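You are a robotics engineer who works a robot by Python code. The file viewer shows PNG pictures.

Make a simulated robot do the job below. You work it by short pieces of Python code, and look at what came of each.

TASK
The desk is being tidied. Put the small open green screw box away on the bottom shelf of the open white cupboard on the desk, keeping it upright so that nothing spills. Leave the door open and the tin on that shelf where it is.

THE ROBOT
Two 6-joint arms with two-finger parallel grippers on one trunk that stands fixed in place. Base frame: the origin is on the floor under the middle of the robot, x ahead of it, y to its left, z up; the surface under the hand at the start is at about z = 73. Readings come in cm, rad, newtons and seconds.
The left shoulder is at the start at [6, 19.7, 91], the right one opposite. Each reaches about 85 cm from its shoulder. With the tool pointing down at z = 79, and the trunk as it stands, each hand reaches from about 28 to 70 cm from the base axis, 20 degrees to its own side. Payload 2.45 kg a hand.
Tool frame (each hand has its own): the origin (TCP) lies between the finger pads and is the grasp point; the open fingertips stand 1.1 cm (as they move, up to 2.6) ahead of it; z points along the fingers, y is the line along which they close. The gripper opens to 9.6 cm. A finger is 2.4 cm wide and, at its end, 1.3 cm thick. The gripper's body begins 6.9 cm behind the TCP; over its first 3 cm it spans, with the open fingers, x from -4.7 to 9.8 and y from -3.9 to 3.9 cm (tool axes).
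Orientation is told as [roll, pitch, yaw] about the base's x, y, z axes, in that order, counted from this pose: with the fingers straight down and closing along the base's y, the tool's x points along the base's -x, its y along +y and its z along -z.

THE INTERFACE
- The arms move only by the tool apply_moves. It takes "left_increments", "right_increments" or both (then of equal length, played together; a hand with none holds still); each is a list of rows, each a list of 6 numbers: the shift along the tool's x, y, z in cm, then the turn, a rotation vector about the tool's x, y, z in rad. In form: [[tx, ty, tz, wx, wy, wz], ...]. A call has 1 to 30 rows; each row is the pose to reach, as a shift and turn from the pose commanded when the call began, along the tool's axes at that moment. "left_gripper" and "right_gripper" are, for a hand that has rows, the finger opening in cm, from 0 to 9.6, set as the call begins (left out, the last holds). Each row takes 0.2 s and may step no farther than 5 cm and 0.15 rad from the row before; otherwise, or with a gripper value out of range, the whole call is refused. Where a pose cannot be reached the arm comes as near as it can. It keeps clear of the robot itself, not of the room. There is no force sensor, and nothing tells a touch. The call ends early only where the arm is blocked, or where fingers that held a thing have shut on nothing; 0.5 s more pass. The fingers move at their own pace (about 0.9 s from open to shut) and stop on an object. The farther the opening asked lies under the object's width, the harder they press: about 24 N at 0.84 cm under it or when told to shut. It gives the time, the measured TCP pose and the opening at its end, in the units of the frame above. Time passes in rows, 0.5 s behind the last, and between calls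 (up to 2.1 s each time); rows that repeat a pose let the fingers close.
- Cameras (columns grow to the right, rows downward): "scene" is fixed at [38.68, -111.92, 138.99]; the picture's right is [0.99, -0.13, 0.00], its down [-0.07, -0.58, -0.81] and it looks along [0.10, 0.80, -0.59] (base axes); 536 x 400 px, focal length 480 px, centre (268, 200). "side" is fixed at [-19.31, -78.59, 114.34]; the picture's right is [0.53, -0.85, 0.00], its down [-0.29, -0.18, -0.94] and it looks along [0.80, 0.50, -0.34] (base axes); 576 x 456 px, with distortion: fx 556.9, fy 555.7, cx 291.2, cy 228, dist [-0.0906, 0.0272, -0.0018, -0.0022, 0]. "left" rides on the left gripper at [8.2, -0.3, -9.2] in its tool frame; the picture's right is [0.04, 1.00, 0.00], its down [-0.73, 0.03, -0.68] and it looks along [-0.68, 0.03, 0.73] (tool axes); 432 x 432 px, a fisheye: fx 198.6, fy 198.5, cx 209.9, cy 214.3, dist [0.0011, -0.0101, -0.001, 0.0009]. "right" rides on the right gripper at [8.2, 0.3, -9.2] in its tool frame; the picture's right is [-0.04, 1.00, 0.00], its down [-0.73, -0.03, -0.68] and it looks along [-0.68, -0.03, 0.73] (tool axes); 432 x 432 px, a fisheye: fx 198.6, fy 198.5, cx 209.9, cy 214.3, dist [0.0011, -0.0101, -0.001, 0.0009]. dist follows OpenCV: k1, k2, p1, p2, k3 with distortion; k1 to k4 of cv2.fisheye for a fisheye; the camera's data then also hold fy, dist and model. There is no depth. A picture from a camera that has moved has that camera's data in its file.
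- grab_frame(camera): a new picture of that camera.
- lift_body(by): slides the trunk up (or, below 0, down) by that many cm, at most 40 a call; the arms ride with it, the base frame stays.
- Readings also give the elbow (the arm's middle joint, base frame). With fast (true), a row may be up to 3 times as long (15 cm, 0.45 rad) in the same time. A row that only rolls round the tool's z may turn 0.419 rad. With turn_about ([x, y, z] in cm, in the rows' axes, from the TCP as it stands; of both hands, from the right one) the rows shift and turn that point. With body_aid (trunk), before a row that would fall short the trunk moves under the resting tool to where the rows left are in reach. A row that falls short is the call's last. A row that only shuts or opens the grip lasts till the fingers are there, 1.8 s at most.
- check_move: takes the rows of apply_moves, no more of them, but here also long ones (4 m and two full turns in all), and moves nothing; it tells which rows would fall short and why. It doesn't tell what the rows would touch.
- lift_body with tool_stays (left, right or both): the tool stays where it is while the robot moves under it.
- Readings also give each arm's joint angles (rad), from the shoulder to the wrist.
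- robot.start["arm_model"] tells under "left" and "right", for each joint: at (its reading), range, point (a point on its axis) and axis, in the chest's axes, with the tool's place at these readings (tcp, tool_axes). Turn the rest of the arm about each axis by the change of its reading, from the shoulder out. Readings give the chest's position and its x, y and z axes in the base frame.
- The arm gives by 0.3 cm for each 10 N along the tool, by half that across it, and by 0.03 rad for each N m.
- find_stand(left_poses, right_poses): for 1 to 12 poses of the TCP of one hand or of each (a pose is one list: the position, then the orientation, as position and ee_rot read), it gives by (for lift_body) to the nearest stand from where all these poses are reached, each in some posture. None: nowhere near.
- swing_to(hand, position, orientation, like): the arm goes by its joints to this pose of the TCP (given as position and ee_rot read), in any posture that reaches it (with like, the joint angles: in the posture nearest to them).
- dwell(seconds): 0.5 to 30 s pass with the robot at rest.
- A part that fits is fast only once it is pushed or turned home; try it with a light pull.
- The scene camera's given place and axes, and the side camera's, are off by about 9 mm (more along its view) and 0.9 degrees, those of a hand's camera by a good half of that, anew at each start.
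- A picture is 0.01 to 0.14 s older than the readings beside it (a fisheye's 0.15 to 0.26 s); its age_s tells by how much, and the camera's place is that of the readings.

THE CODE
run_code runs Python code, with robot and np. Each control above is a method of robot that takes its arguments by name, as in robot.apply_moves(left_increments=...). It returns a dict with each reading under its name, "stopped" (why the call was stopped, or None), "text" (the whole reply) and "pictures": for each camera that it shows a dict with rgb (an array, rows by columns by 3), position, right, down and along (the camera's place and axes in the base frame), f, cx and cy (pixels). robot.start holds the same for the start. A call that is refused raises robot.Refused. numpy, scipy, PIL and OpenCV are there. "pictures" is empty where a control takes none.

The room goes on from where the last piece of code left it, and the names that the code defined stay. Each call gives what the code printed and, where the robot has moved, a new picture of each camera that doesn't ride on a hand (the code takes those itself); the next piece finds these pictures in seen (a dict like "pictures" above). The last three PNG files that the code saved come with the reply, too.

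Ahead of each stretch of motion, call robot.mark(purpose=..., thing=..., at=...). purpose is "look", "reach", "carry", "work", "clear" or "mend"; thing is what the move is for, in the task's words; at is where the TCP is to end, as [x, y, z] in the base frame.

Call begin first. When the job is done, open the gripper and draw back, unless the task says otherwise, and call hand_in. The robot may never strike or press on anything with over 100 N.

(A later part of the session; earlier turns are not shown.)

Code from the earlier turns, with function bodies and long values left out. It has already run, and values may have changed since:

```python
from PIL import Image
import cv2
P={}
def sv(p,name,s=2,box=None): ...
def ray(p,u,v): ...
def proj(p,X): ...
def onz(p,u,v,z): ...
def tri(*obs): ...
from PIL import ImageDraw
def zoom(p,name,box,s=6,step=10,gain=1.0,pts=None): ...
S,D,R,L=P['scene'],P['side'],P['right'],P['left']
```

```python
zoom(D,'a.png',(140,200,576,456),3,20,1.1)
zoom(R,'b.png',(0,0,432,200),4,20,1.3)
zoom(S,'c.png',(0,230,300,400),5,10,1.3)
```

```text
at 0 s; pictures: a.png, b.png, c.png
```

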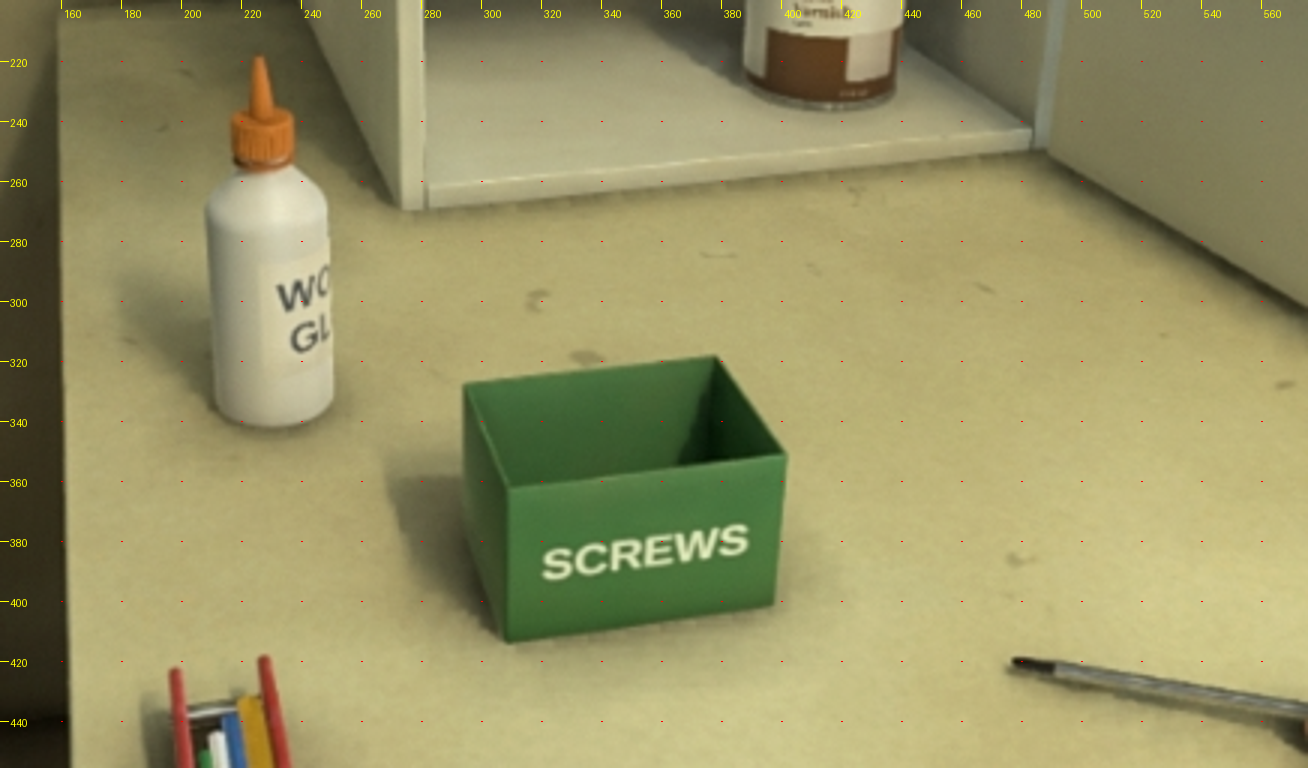

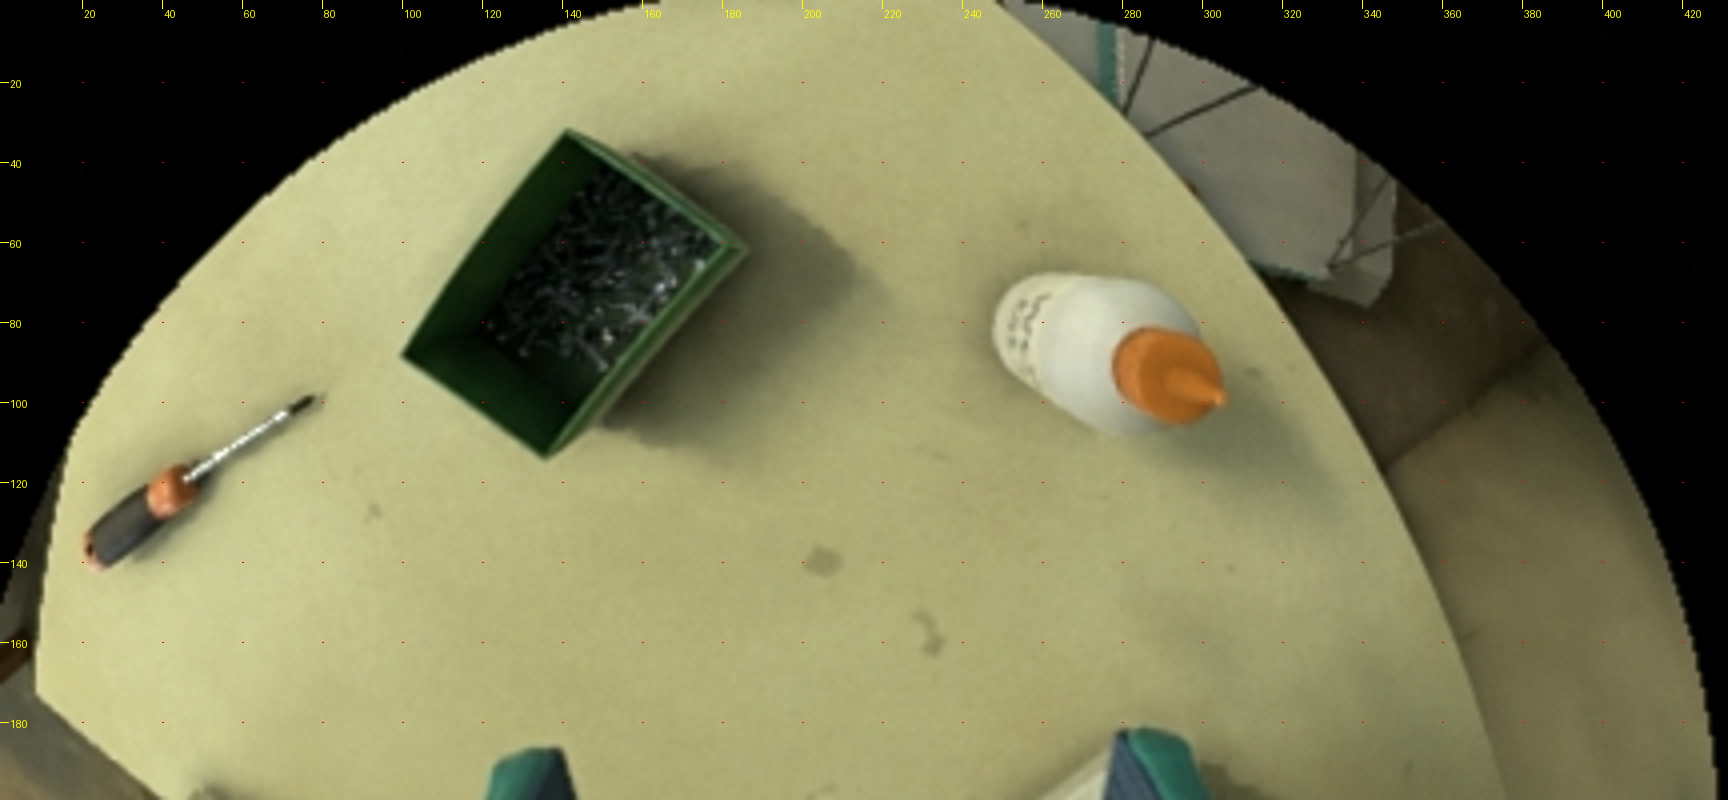

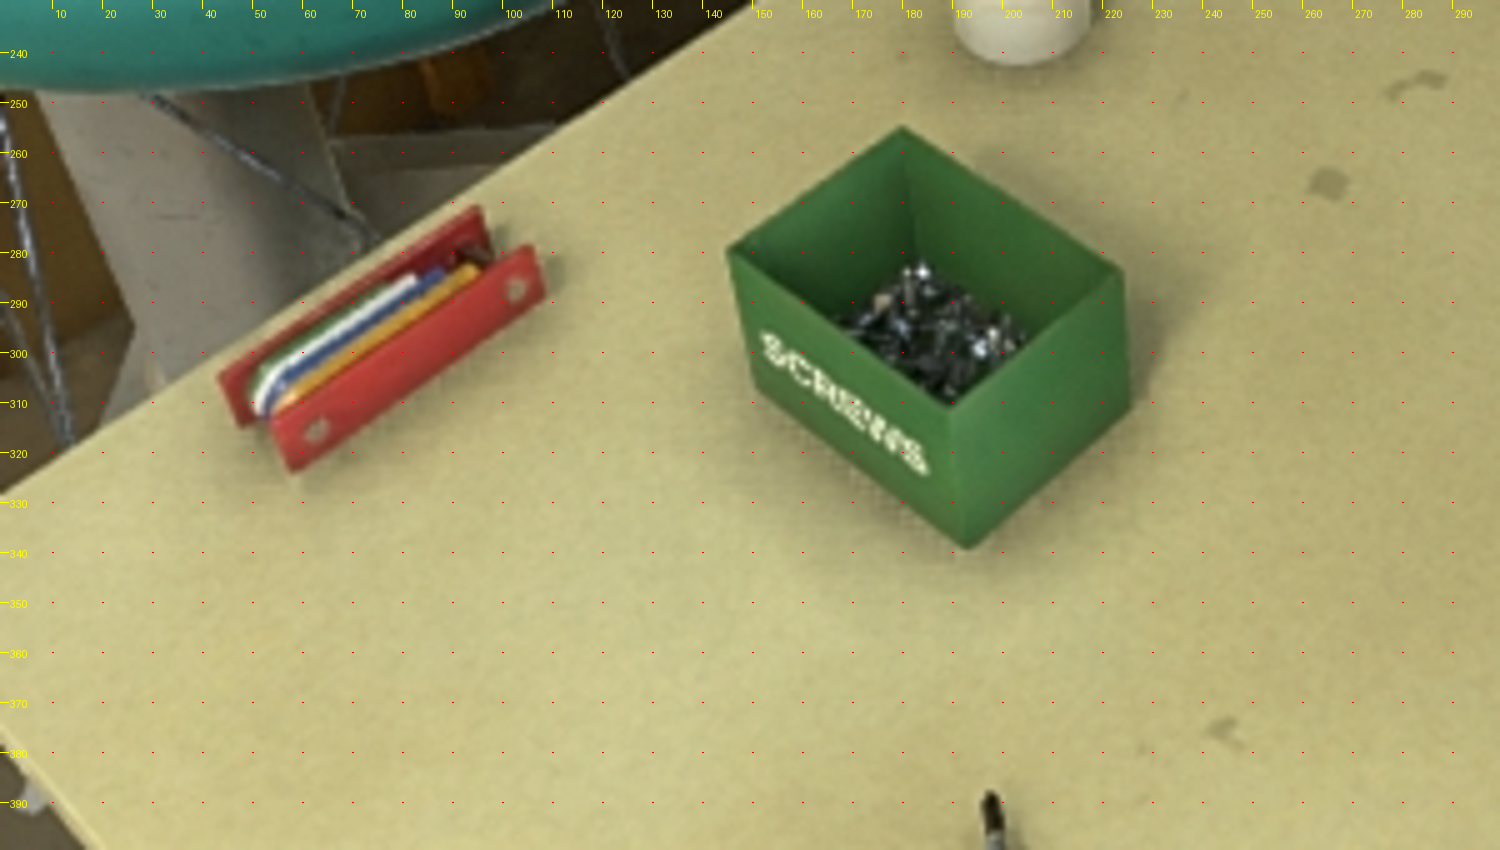

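```python
from scipy.optimize import least_squares
from scipy.spatial.transform import Rotation as Rot
F={
'A':dict(S=(144.5,279.3),D=(309,362),R=(141,31.7)),
'B':dict(S=(189.3,311),D=(402,350.7),R=(99.5,88)),
'C':dict(S=(224,283.3),D=(378,317.7),R=(135.7,114.5)),
'Dd':dict(S=(180,254.3),D=(293.7,327.5),R=(181.5,60)),
'A0':dict(S=(150.7,307),D=(308.5,414.3)),
'B0':dict(S=(193,339.7),D=(397.5,401)),
'panel0':dict(S=(299.7,207.7),D=(273.5,269.3),L=(103,160.3)),
'panelback':dict(D=(238.3,198),L=(233,255),R=(344,254)),
'botL':dict(S=(305.7,204),D=(281.5,261.5)),
'botR':dict(D=(483.3,242.3),R=(174.5,263)),
'midLt':dict(S=(313,94.3),R=(323,296)),
'midLb':dict(S=(312.5,102),R=(320.5,288)),
'tin':dict(S=(473.8,187.3),D=(416.3,172.3)),
'glue':dict(S=(197.6,163.2),D=(225.8,218.3),R=(304.5,99)),
'st1':dict(S=(265.3,266.2),D=(335,318.5),R=(205,139.7),L=(38.5,131)),
'st2':dict(S=(285.5,245.2),D=(319,297.5),R=(232.5,161),L=(57.7,145)),
'st3':dict(S=(244,375.5),D=(478,386),R=(92.7,127)),
'st4':dict(S=(379.5,319.7),D=(467.7,295.7),R=(148.7,211)),
'st5':dict(S=(394.3,369.3),D=(568,327.7),R=(94.7,205.3)),
'st6':dict(S=(297,156),D=(193.7,242),L=(199,170),R=(351.5,191.5)),
'st7':dict(D=(201,223.7),L=(223.7,204.7),R=(354,215.7)),
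'sd':dict(S=(197.7,388),D=(477,420),R=(78,99)),
'deskc':dict(D=(159,202.5),R=(381.5,225.5)),
}
flat=['A0','B0','panel0','panelback','st1','st2','st3','st4','st5','st6','st7']
rp=np.array(robot.start['right_position']);lp=np.array(robot.start['left_position'])
known=[('S',rp+[0,-5.6,-1.1],(232.6,170.3),1.5),
('D',rp+[0,4.8,-1.1],(280,153.8),1.),('D',rp+[0,-5.45,-1.1],(351.7,163.5),1.5),
('D',lp+[0,4.8,-1.1],(110,124),1.),('D',lp+[0,-5.45,-1.1],(151.5,128.5),1.5),
('R',rp+[-1.2,4.8,-1.1],(278.5,182),1.5),('R',rp+[1.2,4.8,-1.1],(273,208),1.5),('R',rp+[-1.2,-4.8,-1.1],(139.5,186),1.5),('R',rp+[1.2,-4.8,-1.1],(147.3,211),1.5),
('L',lp+[-1.2,4.8,-1.1],(282,191.5),1.5),('L',lp+[1.2,4.8,-1.1],(275,216),1.5),('L',lp+[-1.2,-4.8,-1.1],(143.5,187),1.5),('L',lp+[1.2,-4.8,-1.1],(149,212),1.5)]
C0=dict(S=S,D=D,R=R,L=L);cn=list(C0);fn=list(F)
def adj(p,x):
    q=dict(p);M=Rot.from_rotvec(x[3:]).as_matrix();q['position']=p['position']+x[:3]
    for k in('right','down','along'):q[k]=M@p[k]
    return q
X0=np.array([tri(*[(C0[c],*uv) for c,uv in F[f].items()])[0] for f in fn])
def res(x):
    C={c:adj(C0[c],x[6*i:6*i+6]) for i,c in enumerate(cn)};X=x[25:].reshape(-1,3);r=[]
    for i,c in enumerate(cn):
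        k=1 if c in 'SD' else .55
        r+=list(x[6*i:6*i+3]/(.6*k))+list(x[6*i+3:6*i+6]/(.01*k))
    for j,f in enumerate(fn):
        for c,uv in F[f].items(): r+=list((proj(C[c],X[j])[0]-uv)/.6)
        if f in flat:r.append((X[j,2]-x[24])/.05)
    for c,Xk,uv,s in known:r+=list((proj(C[c],Xk)[0]-uv)/s)
    return np.array(r)
o=least_squares(res,np.r_[np.zeros(24),73,X0.ravel()],loss='soft_l1')
print(o.cost,o.x[:24].reshape(4,6).round(3),'desk',o.x[24])
C={c:adj(C0[c],o.x[6*i:6*i+6]) for i,c in enumerate(cn)};XX=dict(zip(fn,o.x[25:].reshape(-1,3)))
for f in fn:print(f,XX[f].round(2),[(c,(proj(C[c],XX[f])[0]-uv).round(1).tolist()) for c,uv in F[f].items()])
for c,Xk,uv,s in known:print(c,(proj(C[c],Xk)[0]-uv).round(1))
```

```text
84.44543958969459 [[-0.058  0.229 -0.569 -0.011 -0.002  0.007]
 [-0.263 -0.311  0.154  0.001  0.003 -0.003]
 [-0.373  0.111  0.771  0.002  0.001  0.   ]
 [-0.488 -0.395  0.435 -0.007  0.001 -0.003]] desk 72.93769118859555
A [ 25.17 -53.17  79.92] [('S', [0.5, -0.4]), ('D', [-0.0, 0.2]), ('R', [-0.2, -0.2])]
B [ 32.6  -60.97  79.9 ] [('S', [0.0, 0.2]), ('D', [-0.4, 0.0]), ('R', [-0.3, 0.2])]
C [ 38.25 -55.61  79.88] [('S', [0.0, -0.3]), ('D', [0.2, 0.1]), ('R', [0.1, -0.1])]
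Dd [ 30.78 -47.77  79.85] [('S', [-0.2, 0.1]), ('D', [0.2, -0.1]), ('R', [0.3, 0.0])]
A0 [ 25.13 -53.22  72.93] [('S', [-0.1, 0.1]), ('D', [-0.0, -0.1])]
B0 [ 32.57 -61.03  72.94] [('S', [0.1, -0.1]), ('D', [0.0, 0.2])]
panel0 [ 56.24 -27.74  72.94] [('S', [0.4, -0.7]), ('D', [0.1, 0.4]), ('L', [-0.1, -0.3])]
panelback [88.34  4.4  72.94] [('D', [0.0, -0.2]), ('L', [0.4, -0.0]), ('R', [-3.0, -0.6])]
botL [ 57.24 -28.79  74.45] [('S', [0.0, 0.1]), ('D', [-0.1, -0.1])]
botR [ 85.8  -57.62  74.37] [('D', [-0.1, 0.2]), ('R', [-0.2, 0.3])]
midLt [ 57.34 -28.72 100.32] [('S', [-0.0, 0.3]), ('R', [0.2, 0.2])]
midLb [ 57.32 -28.77  98.9 ] [('S', [0.0, -0.3]), ('R', [-0.1, -0.2])]
tin [ 86.33 -42.65  86.37] [('S', [-0.0, -0.3]), ('D', [0.1, 0.3])]
glue [ 34.78 -34.73  90.39] [('S', [-0.3, 0.3]), ('D', [-0.0, -0.1]), ('R', [0.0, 0.2])]
st1 [ 46.3  -45.45  72.93] [('S', [-0.1, -0.1]), ('D', [0.0, 0.0]), ('R', [0.1, 0.2]), ('L', [-0.3, -0.1])]
st2 [ 51.1  -39.99  72.93] [('S', [0.1, 0.1]), ('D', [0.0, -0.2]), ('R', [0.2, -0.3]), ('L', [-0.3, 0.1])]
st3 [ 40.37 -68.54  72.94] [('S', [0.2, -0.5]), ('D', [0.2, 0.2]), ('R', [-0.0, -0.3])]
st4 [ 64.2  -60.66  72.94] [('S', [-0.3, 0.1]), ('D', [0.3, -0.1]), ('R', [0.7, 0.1])]
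st5 [ 61.47 -76.4   72.94] [('S', [-0.2, 38.4]), ('D', [-0.5, -0.4]), ('R', [0.1, 0.3])]
st6 [59.09 -6.3  72.93] [('S', [-0.4, 0.5]), ('D', [-0.1, -0.1]), ('L', [-0.0, 0.2]), ('R', [0.0, 0.3])]
st7 [68.26 -0.41 72.94] [('D', [0.0, 0.1]), ('L', [-0.1, 0.1]), ('R', [0.2, 0.0])]
sd [ 33.36 -70.19  73.38] [('S', [0.3, 0.0]), ('D', [-0.0, -0.0]), ('R', [-0.2, -0.4])]
deskc [73.37 17.35 73.58] [('D', [0.1, 0.1]), ('R', [0.4, 0.1])]
S [-0.8 -1.4]
D [ 0.4 -0.6]
D [-1.  -0.7]
D [-0.2 -0.4]
D [-0.7 -0. ]
R [-0.8 -0.7]
R [-0.6 -0.4]
R [ 0.1 -0.2]
R [0.1 0.3]
L [ 0.3 -0.1]
L [-0.9  0.4]
L [ 0.2 -0.7]
L [0.1 0.3]
at 0 s; pictures: none, as the robot has not moved
```

```python
del F['st5']['S']; del F['panelback']['R']
o=least_squares(res,o.x,loss='soft_l1')
print(o.cost,o.x[:24].reshape(4,6).round(3),'desk',o.x[24])
CX={c:o.x[6*i:6*i+6] for i,c in enumerate(cn)}
C={c:adj(C0[c],CX[c]) for c in cn};XX=dict(zip(fn,o.x[25:].reshape(-1,3)))
for f in fn[:14]:print(f,XX[f].round(2))
zd=o.x[24]
def onp(p,u,v,X,n):
    o_,d=ray(p,u,v);n=np.array(n,float);return o_+d*((np.array(X)-o_)@n)/(d@n)
print('door',onz(C['R'],50,196,zd+.3),onz(C['R'],170,259,zd+.3),onz(C['D'],490,251,zd+.3),onz(C['D'],575,302,zd+.3))
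print('hex',[onz(C['S'],*uv,zd).round(1) for uv in[(58,324),(108.5,288.5),(47,315)]])
print('desk edge',[onz(C['S'],*uv,zd).round(1) for uv in[(0,328),(150,230),(285,142)]])
print('mid right',[onp(C['D'],*uv,XX['botL'],[1,1,0]).round(1) for uv in[(499,109.3),(498.5,117),(290,125.5)]])
print('tin base',[onz(C['S'],*uv,74.4).round(1) for uv in[(431.5,229),(463,253)]])
print('hand from scene (rel TCP)')
for n,uv,dy in [('cam bot',(164.5,95),-.9),('cam left',(153.5,85.5),-.9),('cam right',(174,85),-.9),('blk bot',(259.5,102),-2),('body bl',(211.5,111),-3.7),('body br',(246.5,111),-3.7),('wrist hub',(215.5,7.5),-5),('ball r',(250,5),0),('ball l',(199,8),0)]:
    print(n,(onp(C['S'],*uv,rp+[0,dy,0],[0,1,0])-rp).round(1))
print('fingers from right cam, plane x=-1.2')
for n,uv in [('pad tip',(139.5,186)),('pad back',(117,231)),('knuckle',(99,237)),('link in a',(112,238)),('link in b',(141,279)),('pad tip',(278.5,182)),('pad back',(304,227)),('link in a',(309,233)),('link in b',(279,274)),('palm',(167,286.5)),('palm',(250,285))]:
    print(n,(onp(C['R'],*uv,rp+[-1.2,0,0],[1,0,0])-rp).round(2))
zoom(D,'a.png',(245,40,375,170),8,10,1.3)
zoom(R,'b.png',(80,175,190,305),8,10,1.6)
```

```text
15.218159582076593 [[ 0.03   0.331 -0.361 -0.014 -0.003  0.008]
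 [-0.321 -0.31   0.215  0.001  0.003 -0.003]
 [-0.396  0.102  0.763  0.002 -0.     0.001]
 [-0.46  -0.394  0.408 -0.007  0.002 -0.003]] desk 72.90392007585945
A [ 25.19 -53.17  79.9 ]
B [ 32.63 -60.97  79.89]
C [ 38.28 -55.61  79.87]
Dd [ 30.8  -47.77  79.84]
A0 [ 25.15 -53.22  72.9 ]
B0 [ 32.61 -61.03  72.91]
panel0 [ 56.25 -27.75  72.91]
panelback [88.29  4.31 72.91]
botL [ 57.25 -28.81  74.44]
botR [ 85.98 -57.63  74.31]
midLt [ 57.31 -28.73 100.35]
midLb [ 57.29 -28.78  98.93]
tin [ 86.32 -42.65  86.42]
glue [ 34.78 -34.73  90.39]
door [ 56.59899529 -91.77273349  73.20392008] [ 85.12355569 -59.06393757  73.20392008] [ 84.97589026 -59.34612349  73.20392008] [ 70.25218789 -76.52391634  73.20392008]
hex [array([  9.9, -55.2,  72.9]), array([ 17.2, -47.9,  72.9]), array([  7.5, -53. ,  72.9])]
desk edge [array([  0.4, -54.9,  72.9]), array([ 23.4, -32. ,  72.9]), array([57.1,  1.4, 72.9])]
mid right [array([ 86. , -57.6, 100.4]), array([ 86.1, -57.7,  99. ]), array([ 58.4, -30. ,  98.8])]
tin base [array([ 81.6, -40.1,  74.4]), array([ 84.9, -47.8,  74.4])]
hand from scene (rel TCP)
cam bot [-9.1 -0.9  9.4]
cam left [-10.4  -0.9  10.9]
cam right [-7.5 -0.9 10.8]
blk bot [ 4.7 -2.   8.1]
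body bl [-2.4 -3.7  7.8]
body br [ 2.6 -3.7  7.6]
wrist hub [-1.  -5.  22.4]
ball r [ 3.7  0.  21.3]
ball l [-3.1  0.  21.1]
fingers from right cam, plane x=-1.2
pad tip [-1.2  -4.81 -1.09]
pad back [-1.2  -4.99  3.19]
knuckle [-1.2  -6.03  3.65]
link in a [-1.2  -5.13  3.7 ]
link in b [-1.2  -2.86  6.06]
pad tip [-1.2   4.83 -1.02]
pad back [-1.2   5.15  3.27]
link in a [-1.2   5.3   3.71]
link in b [-1.2   3.07  5.94]
palm [-1.2  -1.65  6.36]
palm [-1.2   1.75  6.35]
at 0 s; pictures: a.png, b.png
```

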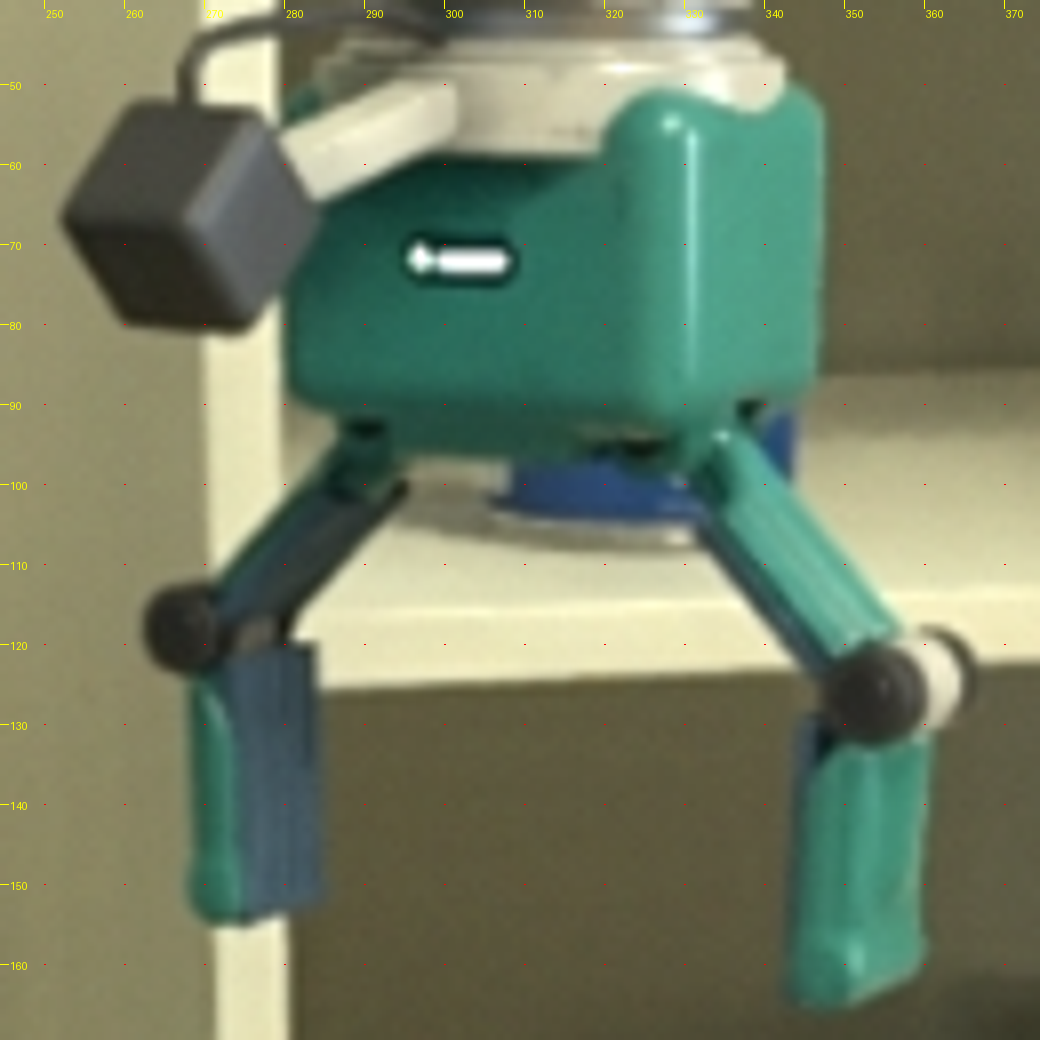

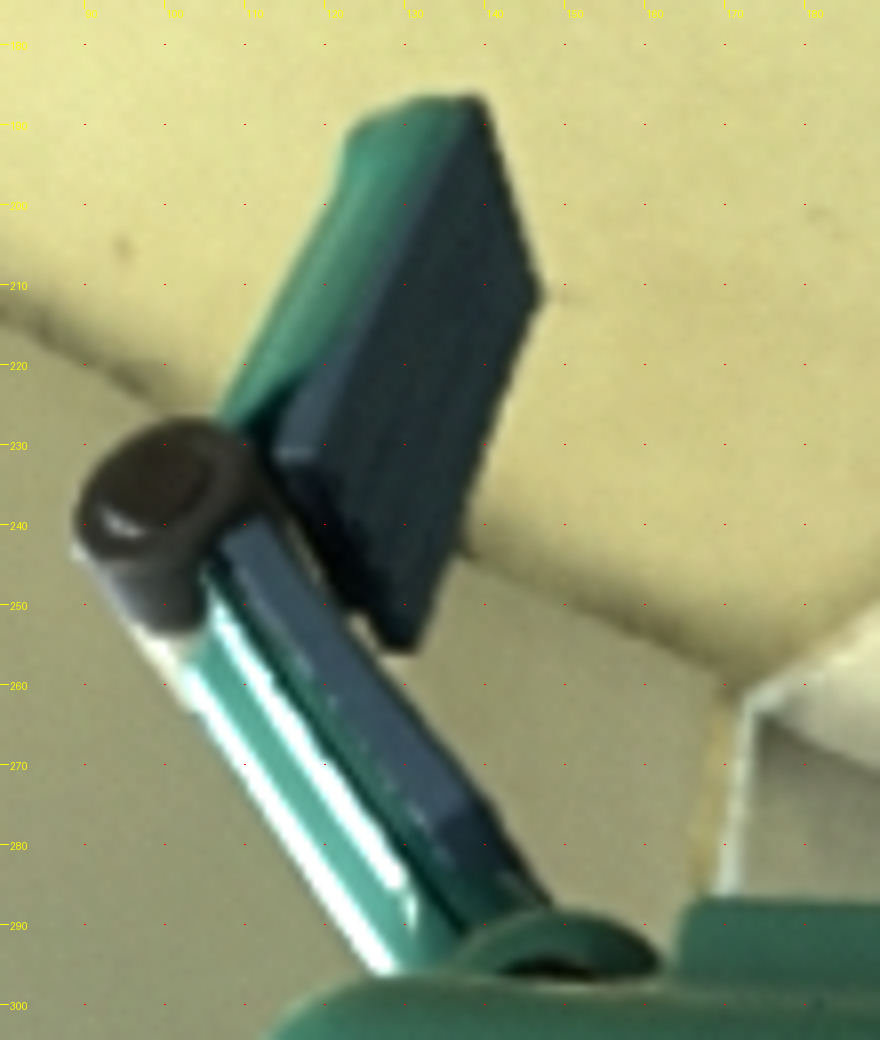

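```python
AM=robot.start['arm_model']['right'];chest=np.array(robot.start['chest position'])
R0=np.diag([-1.,1,-1])
def RR(rpy):return Rot.from_euler('xyz',rpy).as_matrix()@R0
def fk(q,allp=False):
    M=np.eye(3);t=np.zeros(3);pts=[]
    for i in range(7):
        p=np.array(AM['point'][i]);a=np.array(AM['axis'][i])
        pts.append(M@p+t+chest)
        if i==2:continue
        Q=Rot.from_rotvec(a/np.linalg.norm(a)*(q[i]-AM['at'][i])).as_matrix()
        t=t+M@(p-Q@p);M=M@Q
    pos=M@np.array(AM['tcp'])+t+chest;Rm=M@np.array(AM['tool_axes']).T
    return (pos,Rm,pts) if allp else (pos,Rm)
def ik(pos,Rm,q0):
    idx=[0,1,3,4,5,6]
    def f(x):
        q=np.zeros(7);q[idx]=x;p,M=fk(q);return np.r_[(p-pos)/20,Rot.from_matrix(M@Rm.T).as_rotvec()]
    s=least_squares(f,np.array(q0)[idx]);q=np.zeros(7);q[idx]=s.x;return q,s.cost
bc=np.mean([XX[k] for k in('A','B','C','Dd')],0)
la=(XX['B']-XX['A']+XX['C']-XX['Dd'])/2;wa=(XX['Dd']-XX['A']+XX['C']-XX['B'])/2
yb=np.arctan2(la[1],la[0]);print(bc,np.linalg.norm(la),np.linalg.norm(wa),np.degrees(yb),np.degrees(np.arctan2(wa[1],wa[0])))
O=XX['botL'].copy();O[2]=0;U=np.array([.7071,-.7071,0]);V=np.array([.7071,.7071,0]);Z=np.array([0,0,1.])
def cup(X):X=np.array(X)-O;return np.stack([X@U,X@V,X@Z],-1)
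def unc(u,v,z):return O+u*U+v*V+z*Z
print('tin',cup(XX['tin']),'glue',cup(XX['glue']),'box',cup(bc),'door',cup([56.6,-91.8,73]),'left hand',cup(lp))
th=np.radians(48)
G=bc-[0,0,1.0]
q0=np.array(robot.start['right_joint angles'])
for dz in(12,9,6,3,0):
    q,c=ik(G+dz*Z,RR([0,-th,yb]),[.8,-.3,0,2.3,0,-.4,0]);print(dz,q.round(2),c)
qg=q
for yw in(45,35,25):
    q,c=ik(unc(12.5,10,80.4),RR([0,-th,np.radians(yw)]),[.3,.5,0,1,-1.5,-.8,1]);print(yw,q.round(2),c,[cup(p).round(1) for p in fk(q,1)[2][3:6]])
print(robot.find_stand(right_poses=[[*G,0,-th,yb],[*unc(12.5,10,80.4),0,-th,np.pi/4]])['text'])
```

```text
[ 31.72558347 -54.37887532  79.87269231] 10.811670773067037 7.785166547207189 -46.33962093607242 43.73369848721182
tin [30.35155394 10.77024397 86.41742652] glue [-11.69830145 -20.07389709  90.39263971] box [ 3.77393024e-02 -3.61287209e+01  7.98726923e+01] door [ 44.08691649 -45.0004982   73.        ] left hand [-24.75633951  10.2664378   99.33      ]
12 [ 0.85 -0.24  0.    2.35  0.9  -0.13 -1.11] 9.498774004749822e-30
9 [ 0.88 -0.17  0.    2.4   0.36 -0.22 -0.58] 3.7316361778483003e-29
6 [ 0.9  -0.08  0.    2.44  0.16 -0.33 -0.39] 2.1896313413158783e-21
3 [ 0.93  0.01  0.    2.47  0.06 -0.45 -0.31] 1.0092081925664024e-23
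0 [ 0.96  0.11  0.    2.49  0.01 -0.56 -0.27] 6.895621195103454e-23
45 [ 0.34  1.02  0.    0.77 -2.6  -0.96  1.68] 9.05705601097931e-20 [array([-12.2, -19.9, 101.1]), array([ -3.3, -15.9, 101.4]), array([12.5, -6.5, 95.2])]
35 [ 0.32  0.91  0.    1.02 -2.56 -0.7   1.74] 1.3504471835703707e-30 [array([-13.3, -20.8, 104.5]), array([ -4.6, -16.3, 103.6]), array([ 9.6, -6.2, 95.2])]
25 [ 0.28  0.84  0.    1.19 -2.56 -0.47  1.85] 1.67134027142158e-30 [array([-14.3, -21.1, 106.7]), array([ -6.1, -16.1, 105. ]), array([ 6.9, -5.5, 95.2])]
by: None
at 0 s; pictures: scene, side
```

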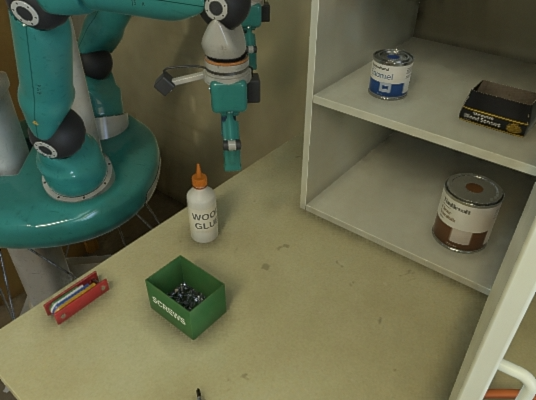

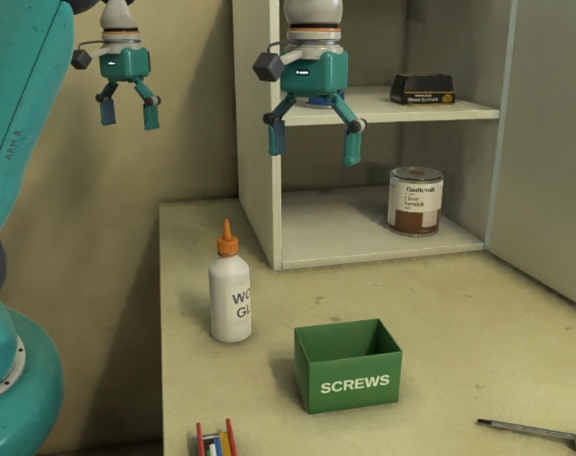

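```python
def rel(p0,M0,p,M):return [*(M0.T@(np.array(p)-p0)),*Rot.from_matrix(M0.T@M).as_rotvec()]
Ms=RR(robot.start['right_ee_rot'])
for t in(30,35,40,43,45,48,52):
    tt=np.radians(t)
    a=robot.find_stand(right_poses=[[*G,0,-tt,yb]])['text']
    b=[robot.find_stand(right_poses=[[*unc(12.5,9,80.4),0,-tt,np.radians(y)]])['text'] for y in(45,30,15)]
    print(t,a,b)
for t in(40,48):
    print(t,robot.check_move(right_increments=[rel(rp,Ms,G+dz*Z,RR([0,-np.radians(t),yb])) for dz in(12,9,6,3,0)])['text'])
```

```text
30 by: 0.0 ['by: None', 'by: None', 'by: 10.0']
35 by: 0.0 ['by: None', 'by: 0.0', 'by: 0.0']
40 by: 0.0 ['by: None', 'by: 0.0', 'by: 0.0']
43 by: 0.0 ['by: None', 'by: 0.0', 'by: 0.0']
45 by: 0.0 ['by: None', 'by: 0.0', 'by: 0.0']
48 by: 0.0 ['by: None', 'by: 0.0', 'by: 0.0']
52 by: 0.0 ['by: 0.0', 'by: 0.0', 'by: 0.0']
40 every row is in reach
48 right hand would fall short: row 1, 3, 4, 5 (row 1: the arm can't take that pose from this posture; short by 0.4 cm and 0.035 rad; another posture of the arm reaches the last pose; with body_aid the robot looks for a place from which the rows are in reach)
at 0 s; pictures: scene, side
```

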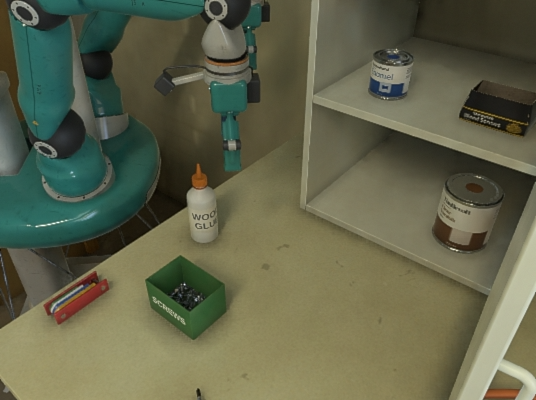

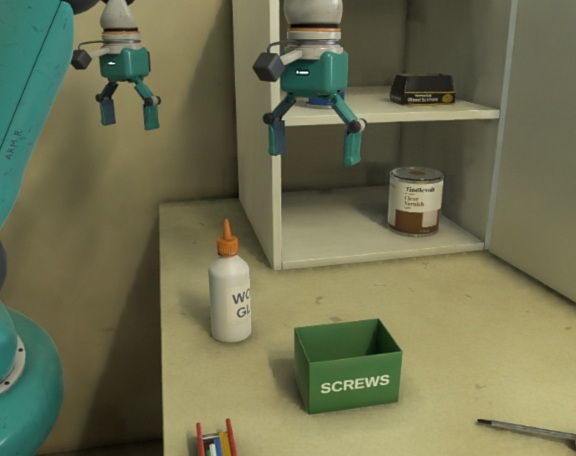

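```python
def handpts(gap=9.6):
    L_=[]
    for s in(1,-1):
        for z in(0.6,-1,-2.5):
            for x in(-.6,.6):L_.append([x,s*(gap/2+.65),z,.7])
        L_.append([0,s*(gap/2+1.2),-3.7,1.4]);L_.append([0,s*4,-5.7,1.1])
        for z in(-9,-11):
            for x in(-1,1):L_.append([x,s*2.2,z,2.1])
    L_+=[[9,.3,-10.6,1.9],[6,0,-11.5,1],[-3.4,0,-9.7,2.3],[0,0,-14,3.7],[0,0,-18,3.7],[0,0,-22.2,4.3]]
    return np.array(L_)
def boxd(X,lo,hi):return np.linalg.norm(np.maximum(0,np.maximum(np.array(lo)-X,X-np.array(hi))),axis=-1)
def cyl(X,c,r,top):return np.hypot(np.maximum(0,np.linalg.norm(X[:,:2]-c[:2],axis=1)-r),np.maximum(0,X[:,2]-top))
def clear(q,held=None):
    p,M,pts=fk(q,1);H=handpts();X=p+H[:,:3]@M.T;r=H[:,3]
    X=np.r_[X,np.linspace(pts[1],pts[3],8),np.linspace(pts[3],pts[4],3),np.linspace(pts[4],pts[5],6)[:-1]];r=np.r_[r,[6]*11,[5]*5]
    if held is not None:X=np.r_[X,p+held@M.T];r=np.r_[r,np.zeros(len(held))]
    c=cup(X)
    d=dict(glue=np.minimum(cyl(X,XX['glue'],2.9,85.5),cyl(X,XX['glue'],1.4,90.4)),tin=cyl(X,XX['tin'],5.6,86.5),panel=boxd(c,[-1.5,0,73],[0,45,140]),shelf=boxd(c,[0,0,98.9],[41,45,100.4]),floor=boxd(c,[0,0,70],[41,45,74.44]),desk=X[:,2]-zd)
    return {k:round(float((v-r).min()),1) for k,v in d.items()}
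Mg=RR([0,-th,yb])
PRE=G+6*Z
qp,_=ik(PRE,Mg,qg)
for s in np.linspace(0,1,11):
    q=q0+(qp-q0)*s;print(fk(q)[0].round(1),clear(q))
N=16;ss=(1-np.cos(np.linspace(0,np.pi,N+1)[1:]))/2
print(robot.check_move(right_increments=[rel(*fk(q0),*fk(q0+(qp-q0)*s)) for s in ss]+[rel(rp,Ms,G+dz*Z,Mg) for dz in(3,0)])['text'])
Rb=Rot.from_euler('z',yb).as_matrix()
held=np.array([Mg.T@(bc+Rb@[x,y,z]-G) for x in(-5.4,0,5.4) for y in(-3.9,0,3.9) for z in(0,-7)])
def bez(Pn,s):
    Pn=np.array(Pn,float)
    while len(Pn)>1:Pn=Pn[:-1]*(1-s)+Pn[1:]*s
    return Pn[0]
q=qg;g=cup(G)
for s in np.linspace(0,1,16):
    w=bez([[g[0],g[1],G[2]+3,np.degrees(yb)],[8,-35,G[2]+4,5],[12,-22,G[2]+4,45],[12,9.5,G[2]+3,45]],s)
    q,c=ik(unc(*w[:3]),RR([0,-th,np.radians(w[3])]),q);print(w.round(1),q.round(2),clear(q,held))
```

```text
[ 40.5 -44.3  99.8] {'glue': 9.5, 'tin': 41.1, 'panel': 17.5, 'shelf': 18.1, 'floor': 30.5, 'desk': 12.1}
[ 41.4 -44.9  97.3] {'glue': 8.3, 'tin': 39.2, 'panel': 17.3, 'shelf': 17.6, 'floor': 28.3, 'desk': 12.1}
[ 42.1 -45.6  94.9] {'glue': 7.9, 'tin': 37.7, 'panel': 17.3, 'shelf': 17.5, 'floor': 26.4, 'desk': 12.1}
[ 42.5 -46.4  92.9] {'glue': 8.2, 'tin': 36.7, 'panel': 17.4, 'shelf': 17.8, 'floor': 25.0, 'desk': 12.1}
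[ 42.5 -47.3  91. ] {'glue': 8.2, 'tin': 36.0, 'panel': 17.8, 'shelf': 18.5, 'floor': 24.1, 'desk': 12.1}
[ 42.  -48.3  89.4] {'glue': 8.0, 'tin': 35.9, 'panel': 18.7, 'shelf': 19.7, 'floor': 23.8, 'desk': 12.1}
[ 41.1 -49.5  88.1] {'glue': 8.1, 'tin': 36.3, 'panel': 20.1, 'shelf': 21.3, 'floor': 24.1, 'desk': 12.1}
[ 39.7 -50.8  86.9] {'glue': 8.2, 'tin': 37.3, 'panel': 21.7, 'shelf': 23.3, 'floor': 25.0, 'desk': 12.1}
[ 37.6 -52.1  86. ] {'glue': 8.2, 'tin': 39.1, 'panel': 23.7, 'shelf': 25.6, 'floor': 26.6, 'desk': 11.3}
[ 35.  -53.3  85.3] {'glue': 8.6, 'tin': 41.5, 'panel': 26.0, 'shelf': 28.1, 'floor': 28.8, 'desk': 10.7}
[ 31.7 -54.4  84.9] {'glue': 9.4, 'tin': 44.5, 'panel': 28.7, 'shelf': 30.9, 'floor': 31.4, 'desk': 10.4}
every row is in reach
[  0.  -36.1  81.9 -46.3] [ 0.93  0.01  0.    2.47  0.06 -0.45 -0.31] {'glue': 9.2, 'tin': 44.2, 'panel': 28.7, 'shelf': 32.1, 'floor': 30.4, 'desk': 3.0}
[  1.6 -35.7  82.1 -36.2] [ 1.01  0.03  0.    2.38 -0.47 -0.38  0.03] {'glue': 9.7, 'tin': 42.6, 'panel': 28.8, 'shelf': 32.1, 'floor': 30.4, 'desk': 3.2}
[  3.  -35.   82.2 -26.5] [ 1.06  0.07  0.    2.29 -1.01 -0.38  0.41] {'glue': 10.1, 'tin': 41.1, 'panel': 28.8, 'shelf': 32.0, 'floor': 29.7, 'desk': 3.3}
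[  4.3 -34.   82.4 -17.1] [ 1.08  0.11  0.    2.18 -1.42 -0.44  0.69] {'glue': 10.3, 'tin': 39.5, 'panel': 28.2, 'shelf': 31.7, 'floor': 28.1, 'desk': 3.4}
[  5.6 -32.6  82.5  -8.2] [ 1.08  0.17  0.    2.08 -1.7  -0.52  0.86] {'glue': 10.5, 'tin': 37.8, 'panel': 27.2, 'shelf': 30.4, 'floor': 26.3, 'desk': 3.6}
[  6.7 -30.8  82.5   0.2] [ 1.05  0.22  0.    1.97 -1.9  -0.6   0.97] {'glue': 10.5, 'tin': 36.1, 'panel': 25.4, 'shelf': 28.7, 'floor': 24.3, 'desk': 3.6}
[  7.7 -28.7  82.6   8. ] [ 1.02  0.28  0.    1.87 -2.05 -0.68  1.05] {'glue': 10.5, 'tin': 34.2, 'panel': 23.3, 'shelf': 26.8, 'floor': 22.1, 'desk': 3.7}
[  8.6 -26.1  82.6  15.2] [ 0.97  0.33  0.    1.77 -2.16 -0.74  1.1 ] {'glue': 10.5, 'tin': 31.8, 'panel': 21.0, 'shelf': 24.8, 'floor': 19.6, 'desk': 3.7}
[  9.4 -23.2  82.6  21.8] [ 0.91  0.39  0.    1.68 -2.24 -0.8   1.15] {'glue': 10.6, 'tin': 28.5, 'panel': 18.5, 'shelf': 22.6, 'floor': 16.8, 'desk': 3.7}
[ 10.1 -19.8  82.6  27.6] [ 0.84  0.45  0.    1.59 -2.31 -0.85  1.19] {'glue': 10.9, 'tin': 24.9, 'panel': 15.7, 'shelf': 20.4, 'floor': 13.7, 'desk': 3.7}
[ 10.7 -16.1  82.5  32.7] [ 0.77  0.51  0.    1.5  -2.36 -0.88  1.24] {'glue': 11.8, 'tin': 21.2, 'panel': 12.8, 'shelf': 18.3, 'floor': 10.2, 'desk': 3.6}
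[ 11.1 -11.9  82.5  37. ] [ 0.69  0.58  0.    1.4  -2.41 -0.9   1.29] {'glue': 13.4, 'tin': 17.5, 'panel': 10.0, 'shelf': 16.0, 'floor': 6.3, 'desk': 3.6}
[11.5 -7.2 82.4 40.4] [ 0.6   0.65  0.    1.3  -2.45 -0.91  1.36] {'glue': 13.3, 'tin': 13.8, 'panel': 7.9, 'shelf': 12.0, 'floor': 2.5, 'desk': 3.4}
[11.8 -2.1 82.2 42.9] [ 0.52  0.73  0.    1.19 -2.49 -0.92  1.44] {'glue': 11.4, 'tin': 10.8, 'panel': 5.8, 'shelf': 8.1, 'floor': 1.8, 'desk': 3.3}
[11.9  3.4 82.1 44.5] [ 0.43  0.84  0.    1.04 -2.54 -0.93  1.54] {'glue': 8.6, 'tin': 8.2, 'panel': 4.5, 'shelf': 5.7, 'floor': 1.6, 'desk': 3.2}
[12.   9.5 81.9 45. ] [ 0.34  0.97  0.    0.83 -2.6  -0.95  1.68] {'glue': 5.4, 'tin': 6.0, 'panel': 4.6, 'shelf': 2.6, 'floor': 1.4, 'desk': 3.0}
at 0 s; pictures: scene, side
```

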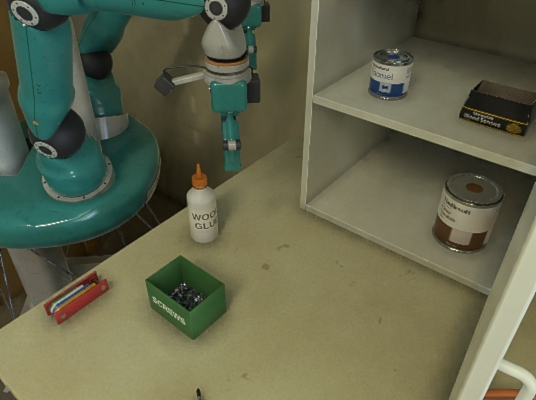

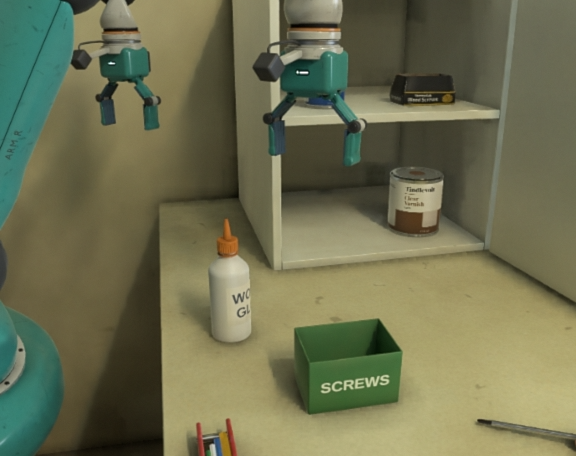

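```python
for yf in(45,40,35):
    rows=[rel(*fk(q0),*fk(q0+(qp-q0)*s)) for s in [.2,.4,.55,.65,.72,.78,.84,.9,.95,1]]+[rel(rp,Ms,G,Mg)]
    for s in np.linspace(0,1,14):
        w=bez([[g[0],g[1],G[2]+3,np.degrees(yb)],[8,-35,G[2]+4,5],[12,-22,G[2]+4,yf],[12.5,9,G[2]+3,yf]],s)
        rows.append(rel(rp,Ms,unc(*w[:3]),RR([0,-th,np.radians(w[3])])))
    Mf=RR([0,-th,np.radians(yf)])
    rows.append(rel(rp,Ms,unc(12.5,9,80.2),Mf));rows.append(rel(rp,Ms,unc(12,-9,85),Mf))
    q,c=ik(unc(12.5,9,80.2),Mf,q)
    print(yf,robot.check_move(right_increments=rows)['text'],q.round(2),clear(q,held))
```

```text
45 every row is in reach [ 0.36  1.    0.    0.82 -2.58 -0.95  1.65] {'glue': 4.4, 'tin': 5.7, 'panel': 5.1, 'shelf': 4.1, 'floor': 0.0, 'desk': 1.3}
40 every row is in reach [ 0.35  0.94  0.    0.95 -2.56 -0.82  1.67] {'glue': 6.1, 'tin': 6.1, 'panel': 4.9, 'shelf': 4.1, 'floor': 0.0, 'desk': 1.3}
35 every row is in reach [ 0.33  0.89  0.    1.05 -2.54 -0.7   1.71] {'glue': 7.5, 'tin': 6.2, 'panel': 4.7, 'shelf': 3.9, 'floor': 0.0, 'desk': 1.3}
at 0 s; pictures: scene, side
```

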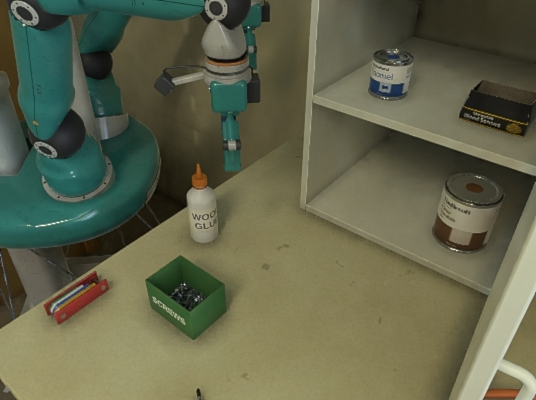

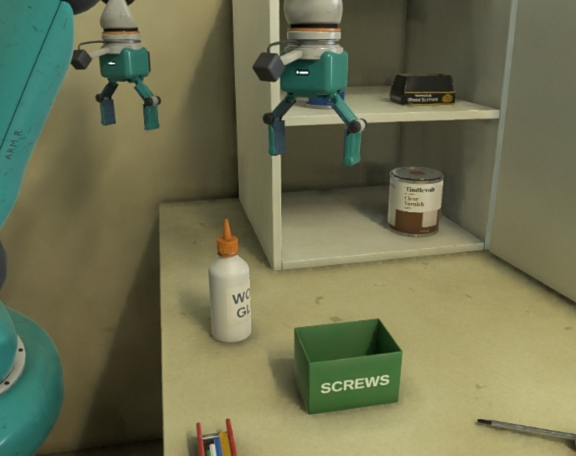

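```python
robot.mark(purpose="reach",thing="small open green screw box",at=G.round(1).tolist())
r=robot.swing_to(hand='right',position=PRE.tolist(),orientation=[0,float(-th),float(yb)],like=qp.tolist())
print(r['text'])
cmd=[PRE.copy(),Mg.copy()]
def rcam(r):
    p=robot.grab_frame(camera='right')['pictures']['right'];T=RR(r['right_ee_rot'])@Ms.T
    return adj(p,np.r_[T@CX['R'][:3],T@CX['R'][3:]])
def fcam(c):
    n={'S':'scene','D':'side'}[c];return adj(robot.grab_frame(camera=n)['pictures'][n],CX[c])
R1=rcam(r)
cor=[XX[k] for k in('A','B','C','Dd')]
zoom(R1,'a.png',(60,40,380,330),4,20,1.3,proj(R1,cor+[c-7*Z for c in cor]))
```

```text
t: 3.4
left_position: [46.97, -4.03, 99.33]
left_ee_rot: [-0.002, 0.001, -0.001]
left_finger_gap: 9.59
left_joint angles: [-0.675, 0.677, 0.0, 1.124, -0.269, 1.562, 0.709]
left_elbow: [24.73, 14.29, 118.62]
right_position: [31.83, -54.31, 84.77]
right_ee_rot: [0.0, -0.833, -0.804]
right_finger_gap: 9.6
right_joint angles: [0.908, -0.087, 0.0, 2.436, 0.148, -0.314, -0.387]
right_elbow: [6.26, -31.6, 122.59]
trunk travel left (down, up): [-38.5, 20.5]
chest position: [-0.05, 0.01, 90.83]
chest axes: [[1.0, -0.0002, -0.0004], [0.0002, 1.0, 0.0], [0.0004, 0.0, 1.0]]
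at 3 s; pictures: scene, side, a.png
```

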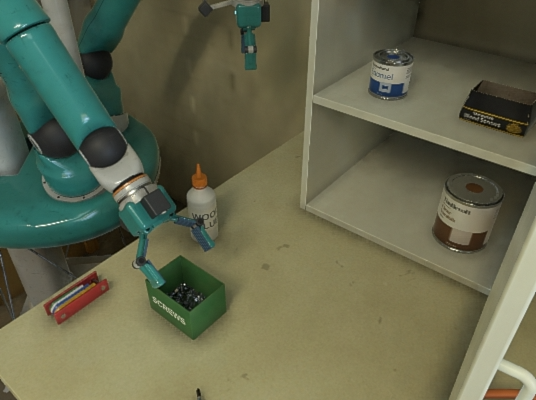

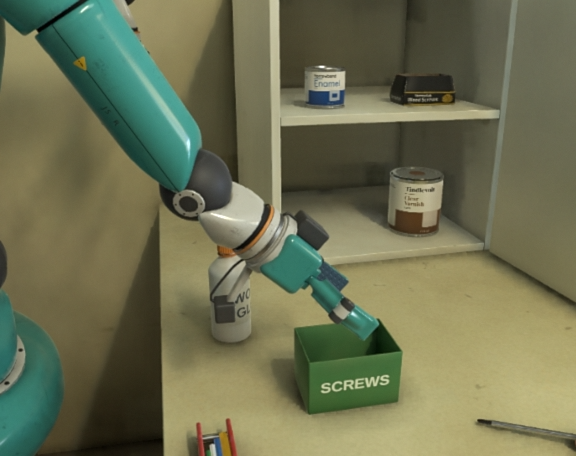

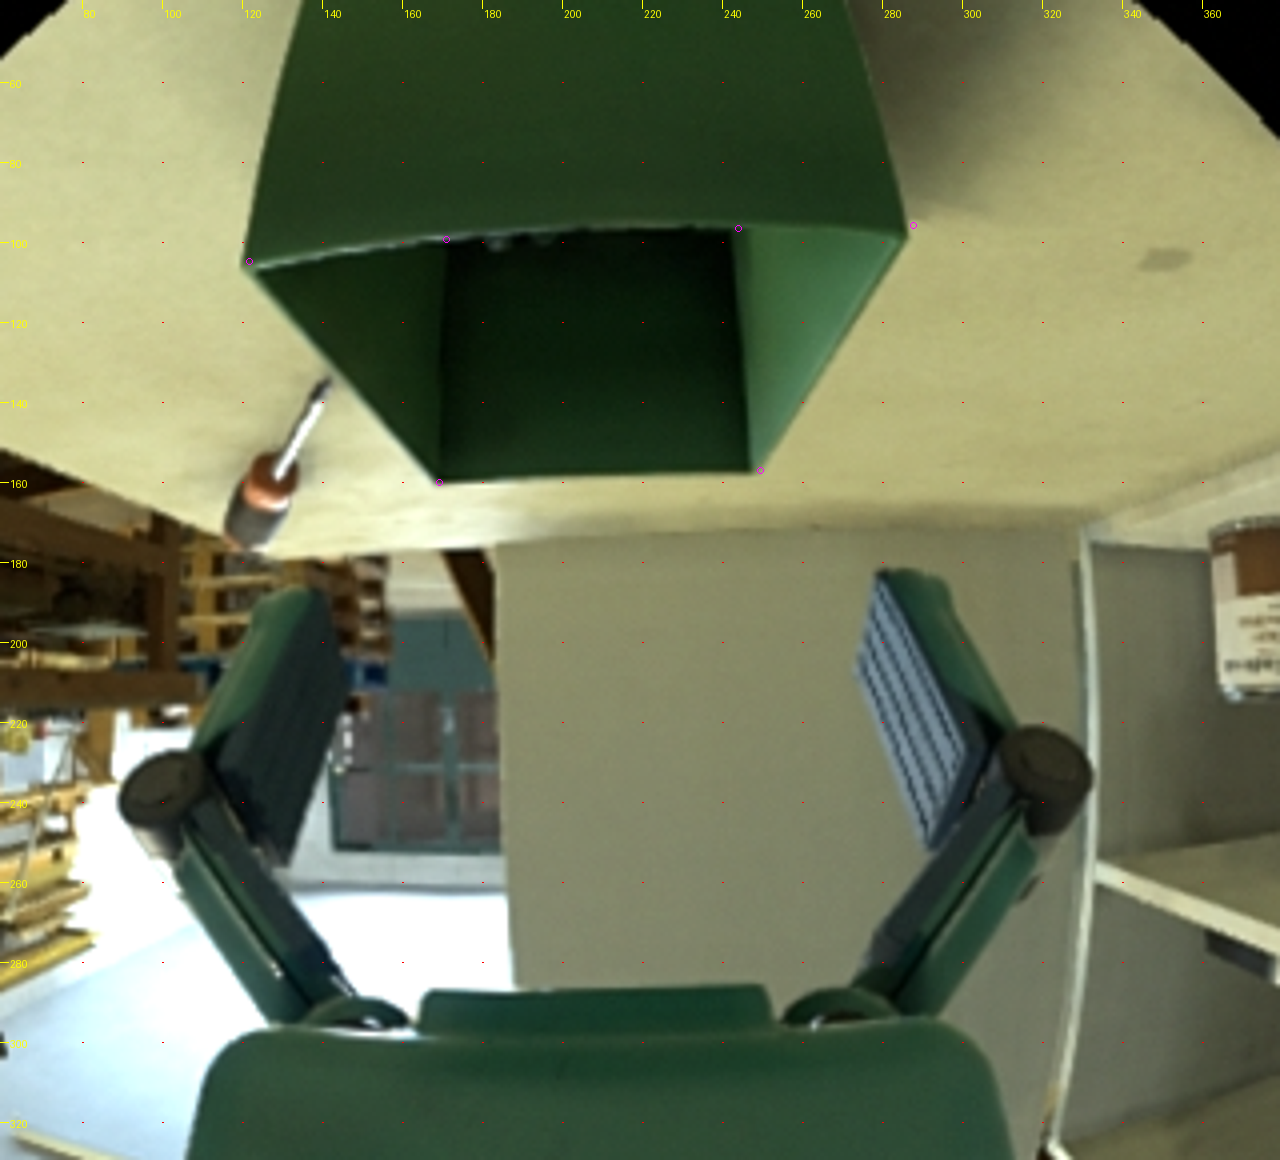

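```python
def go(poses,grip=None,check=True):
    rows=[[float(x) for x in rel(cmd[0],cmd[1],p,M)] for p,M in poses]
    if check:
        t=robot.check_move(right_increments=rows)['text']
        if 'every row' not in t: print('NOT MOVED',t);return None
    kw={} if grip is None else dict(right_gripper=grip)
    r=robot.apply_moves(right_increments=rows,**kw)
    cmd[0],cmd[1]=np.array(poses[-1][0]),poses[-1][1]
    print({k:v for k,v in r.items() if k.startswith('right') or k in('stopped','t','chest position')})
    return r
def ease(n):return (1-np.cos(np.linspace(0,np.pi,n+1)[1:]))/2
G2=G+Rb@[-.3,-.13,0]
r=go([(PRE+(G2-PRE)*s,Mg) for s in ease(5)])
R2=rcam(r)
zoom(R2,'a.png',(60,40,380,330),3,20,1.3,proj(R2,cor+[c-7*Z for c in cor]))
zoom(fcam('D'),'b.png',(190,240,420,430),5,20,1.2)
```

```text
{'stopped': None, 't': 4.6, 'right_position': [31.48, -54.24, 78.85], 'right_ee_rot': [0.0, -0.833, -0.804], 'right_finger_gap': 9.6, 'right_joint angles': [0.963, 0.096, 0.0, 2.496, -0.007, -0.553, -0.265], 'right_elbow': [9.94, -36.15, 119.88], "right joints allow a turn about the tool's z of": [3.142, -2.618], 'chest position': [-0.05, 0.01, 90.84]}
at 5 s; pictures: scene, side, a.png, b.png
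```

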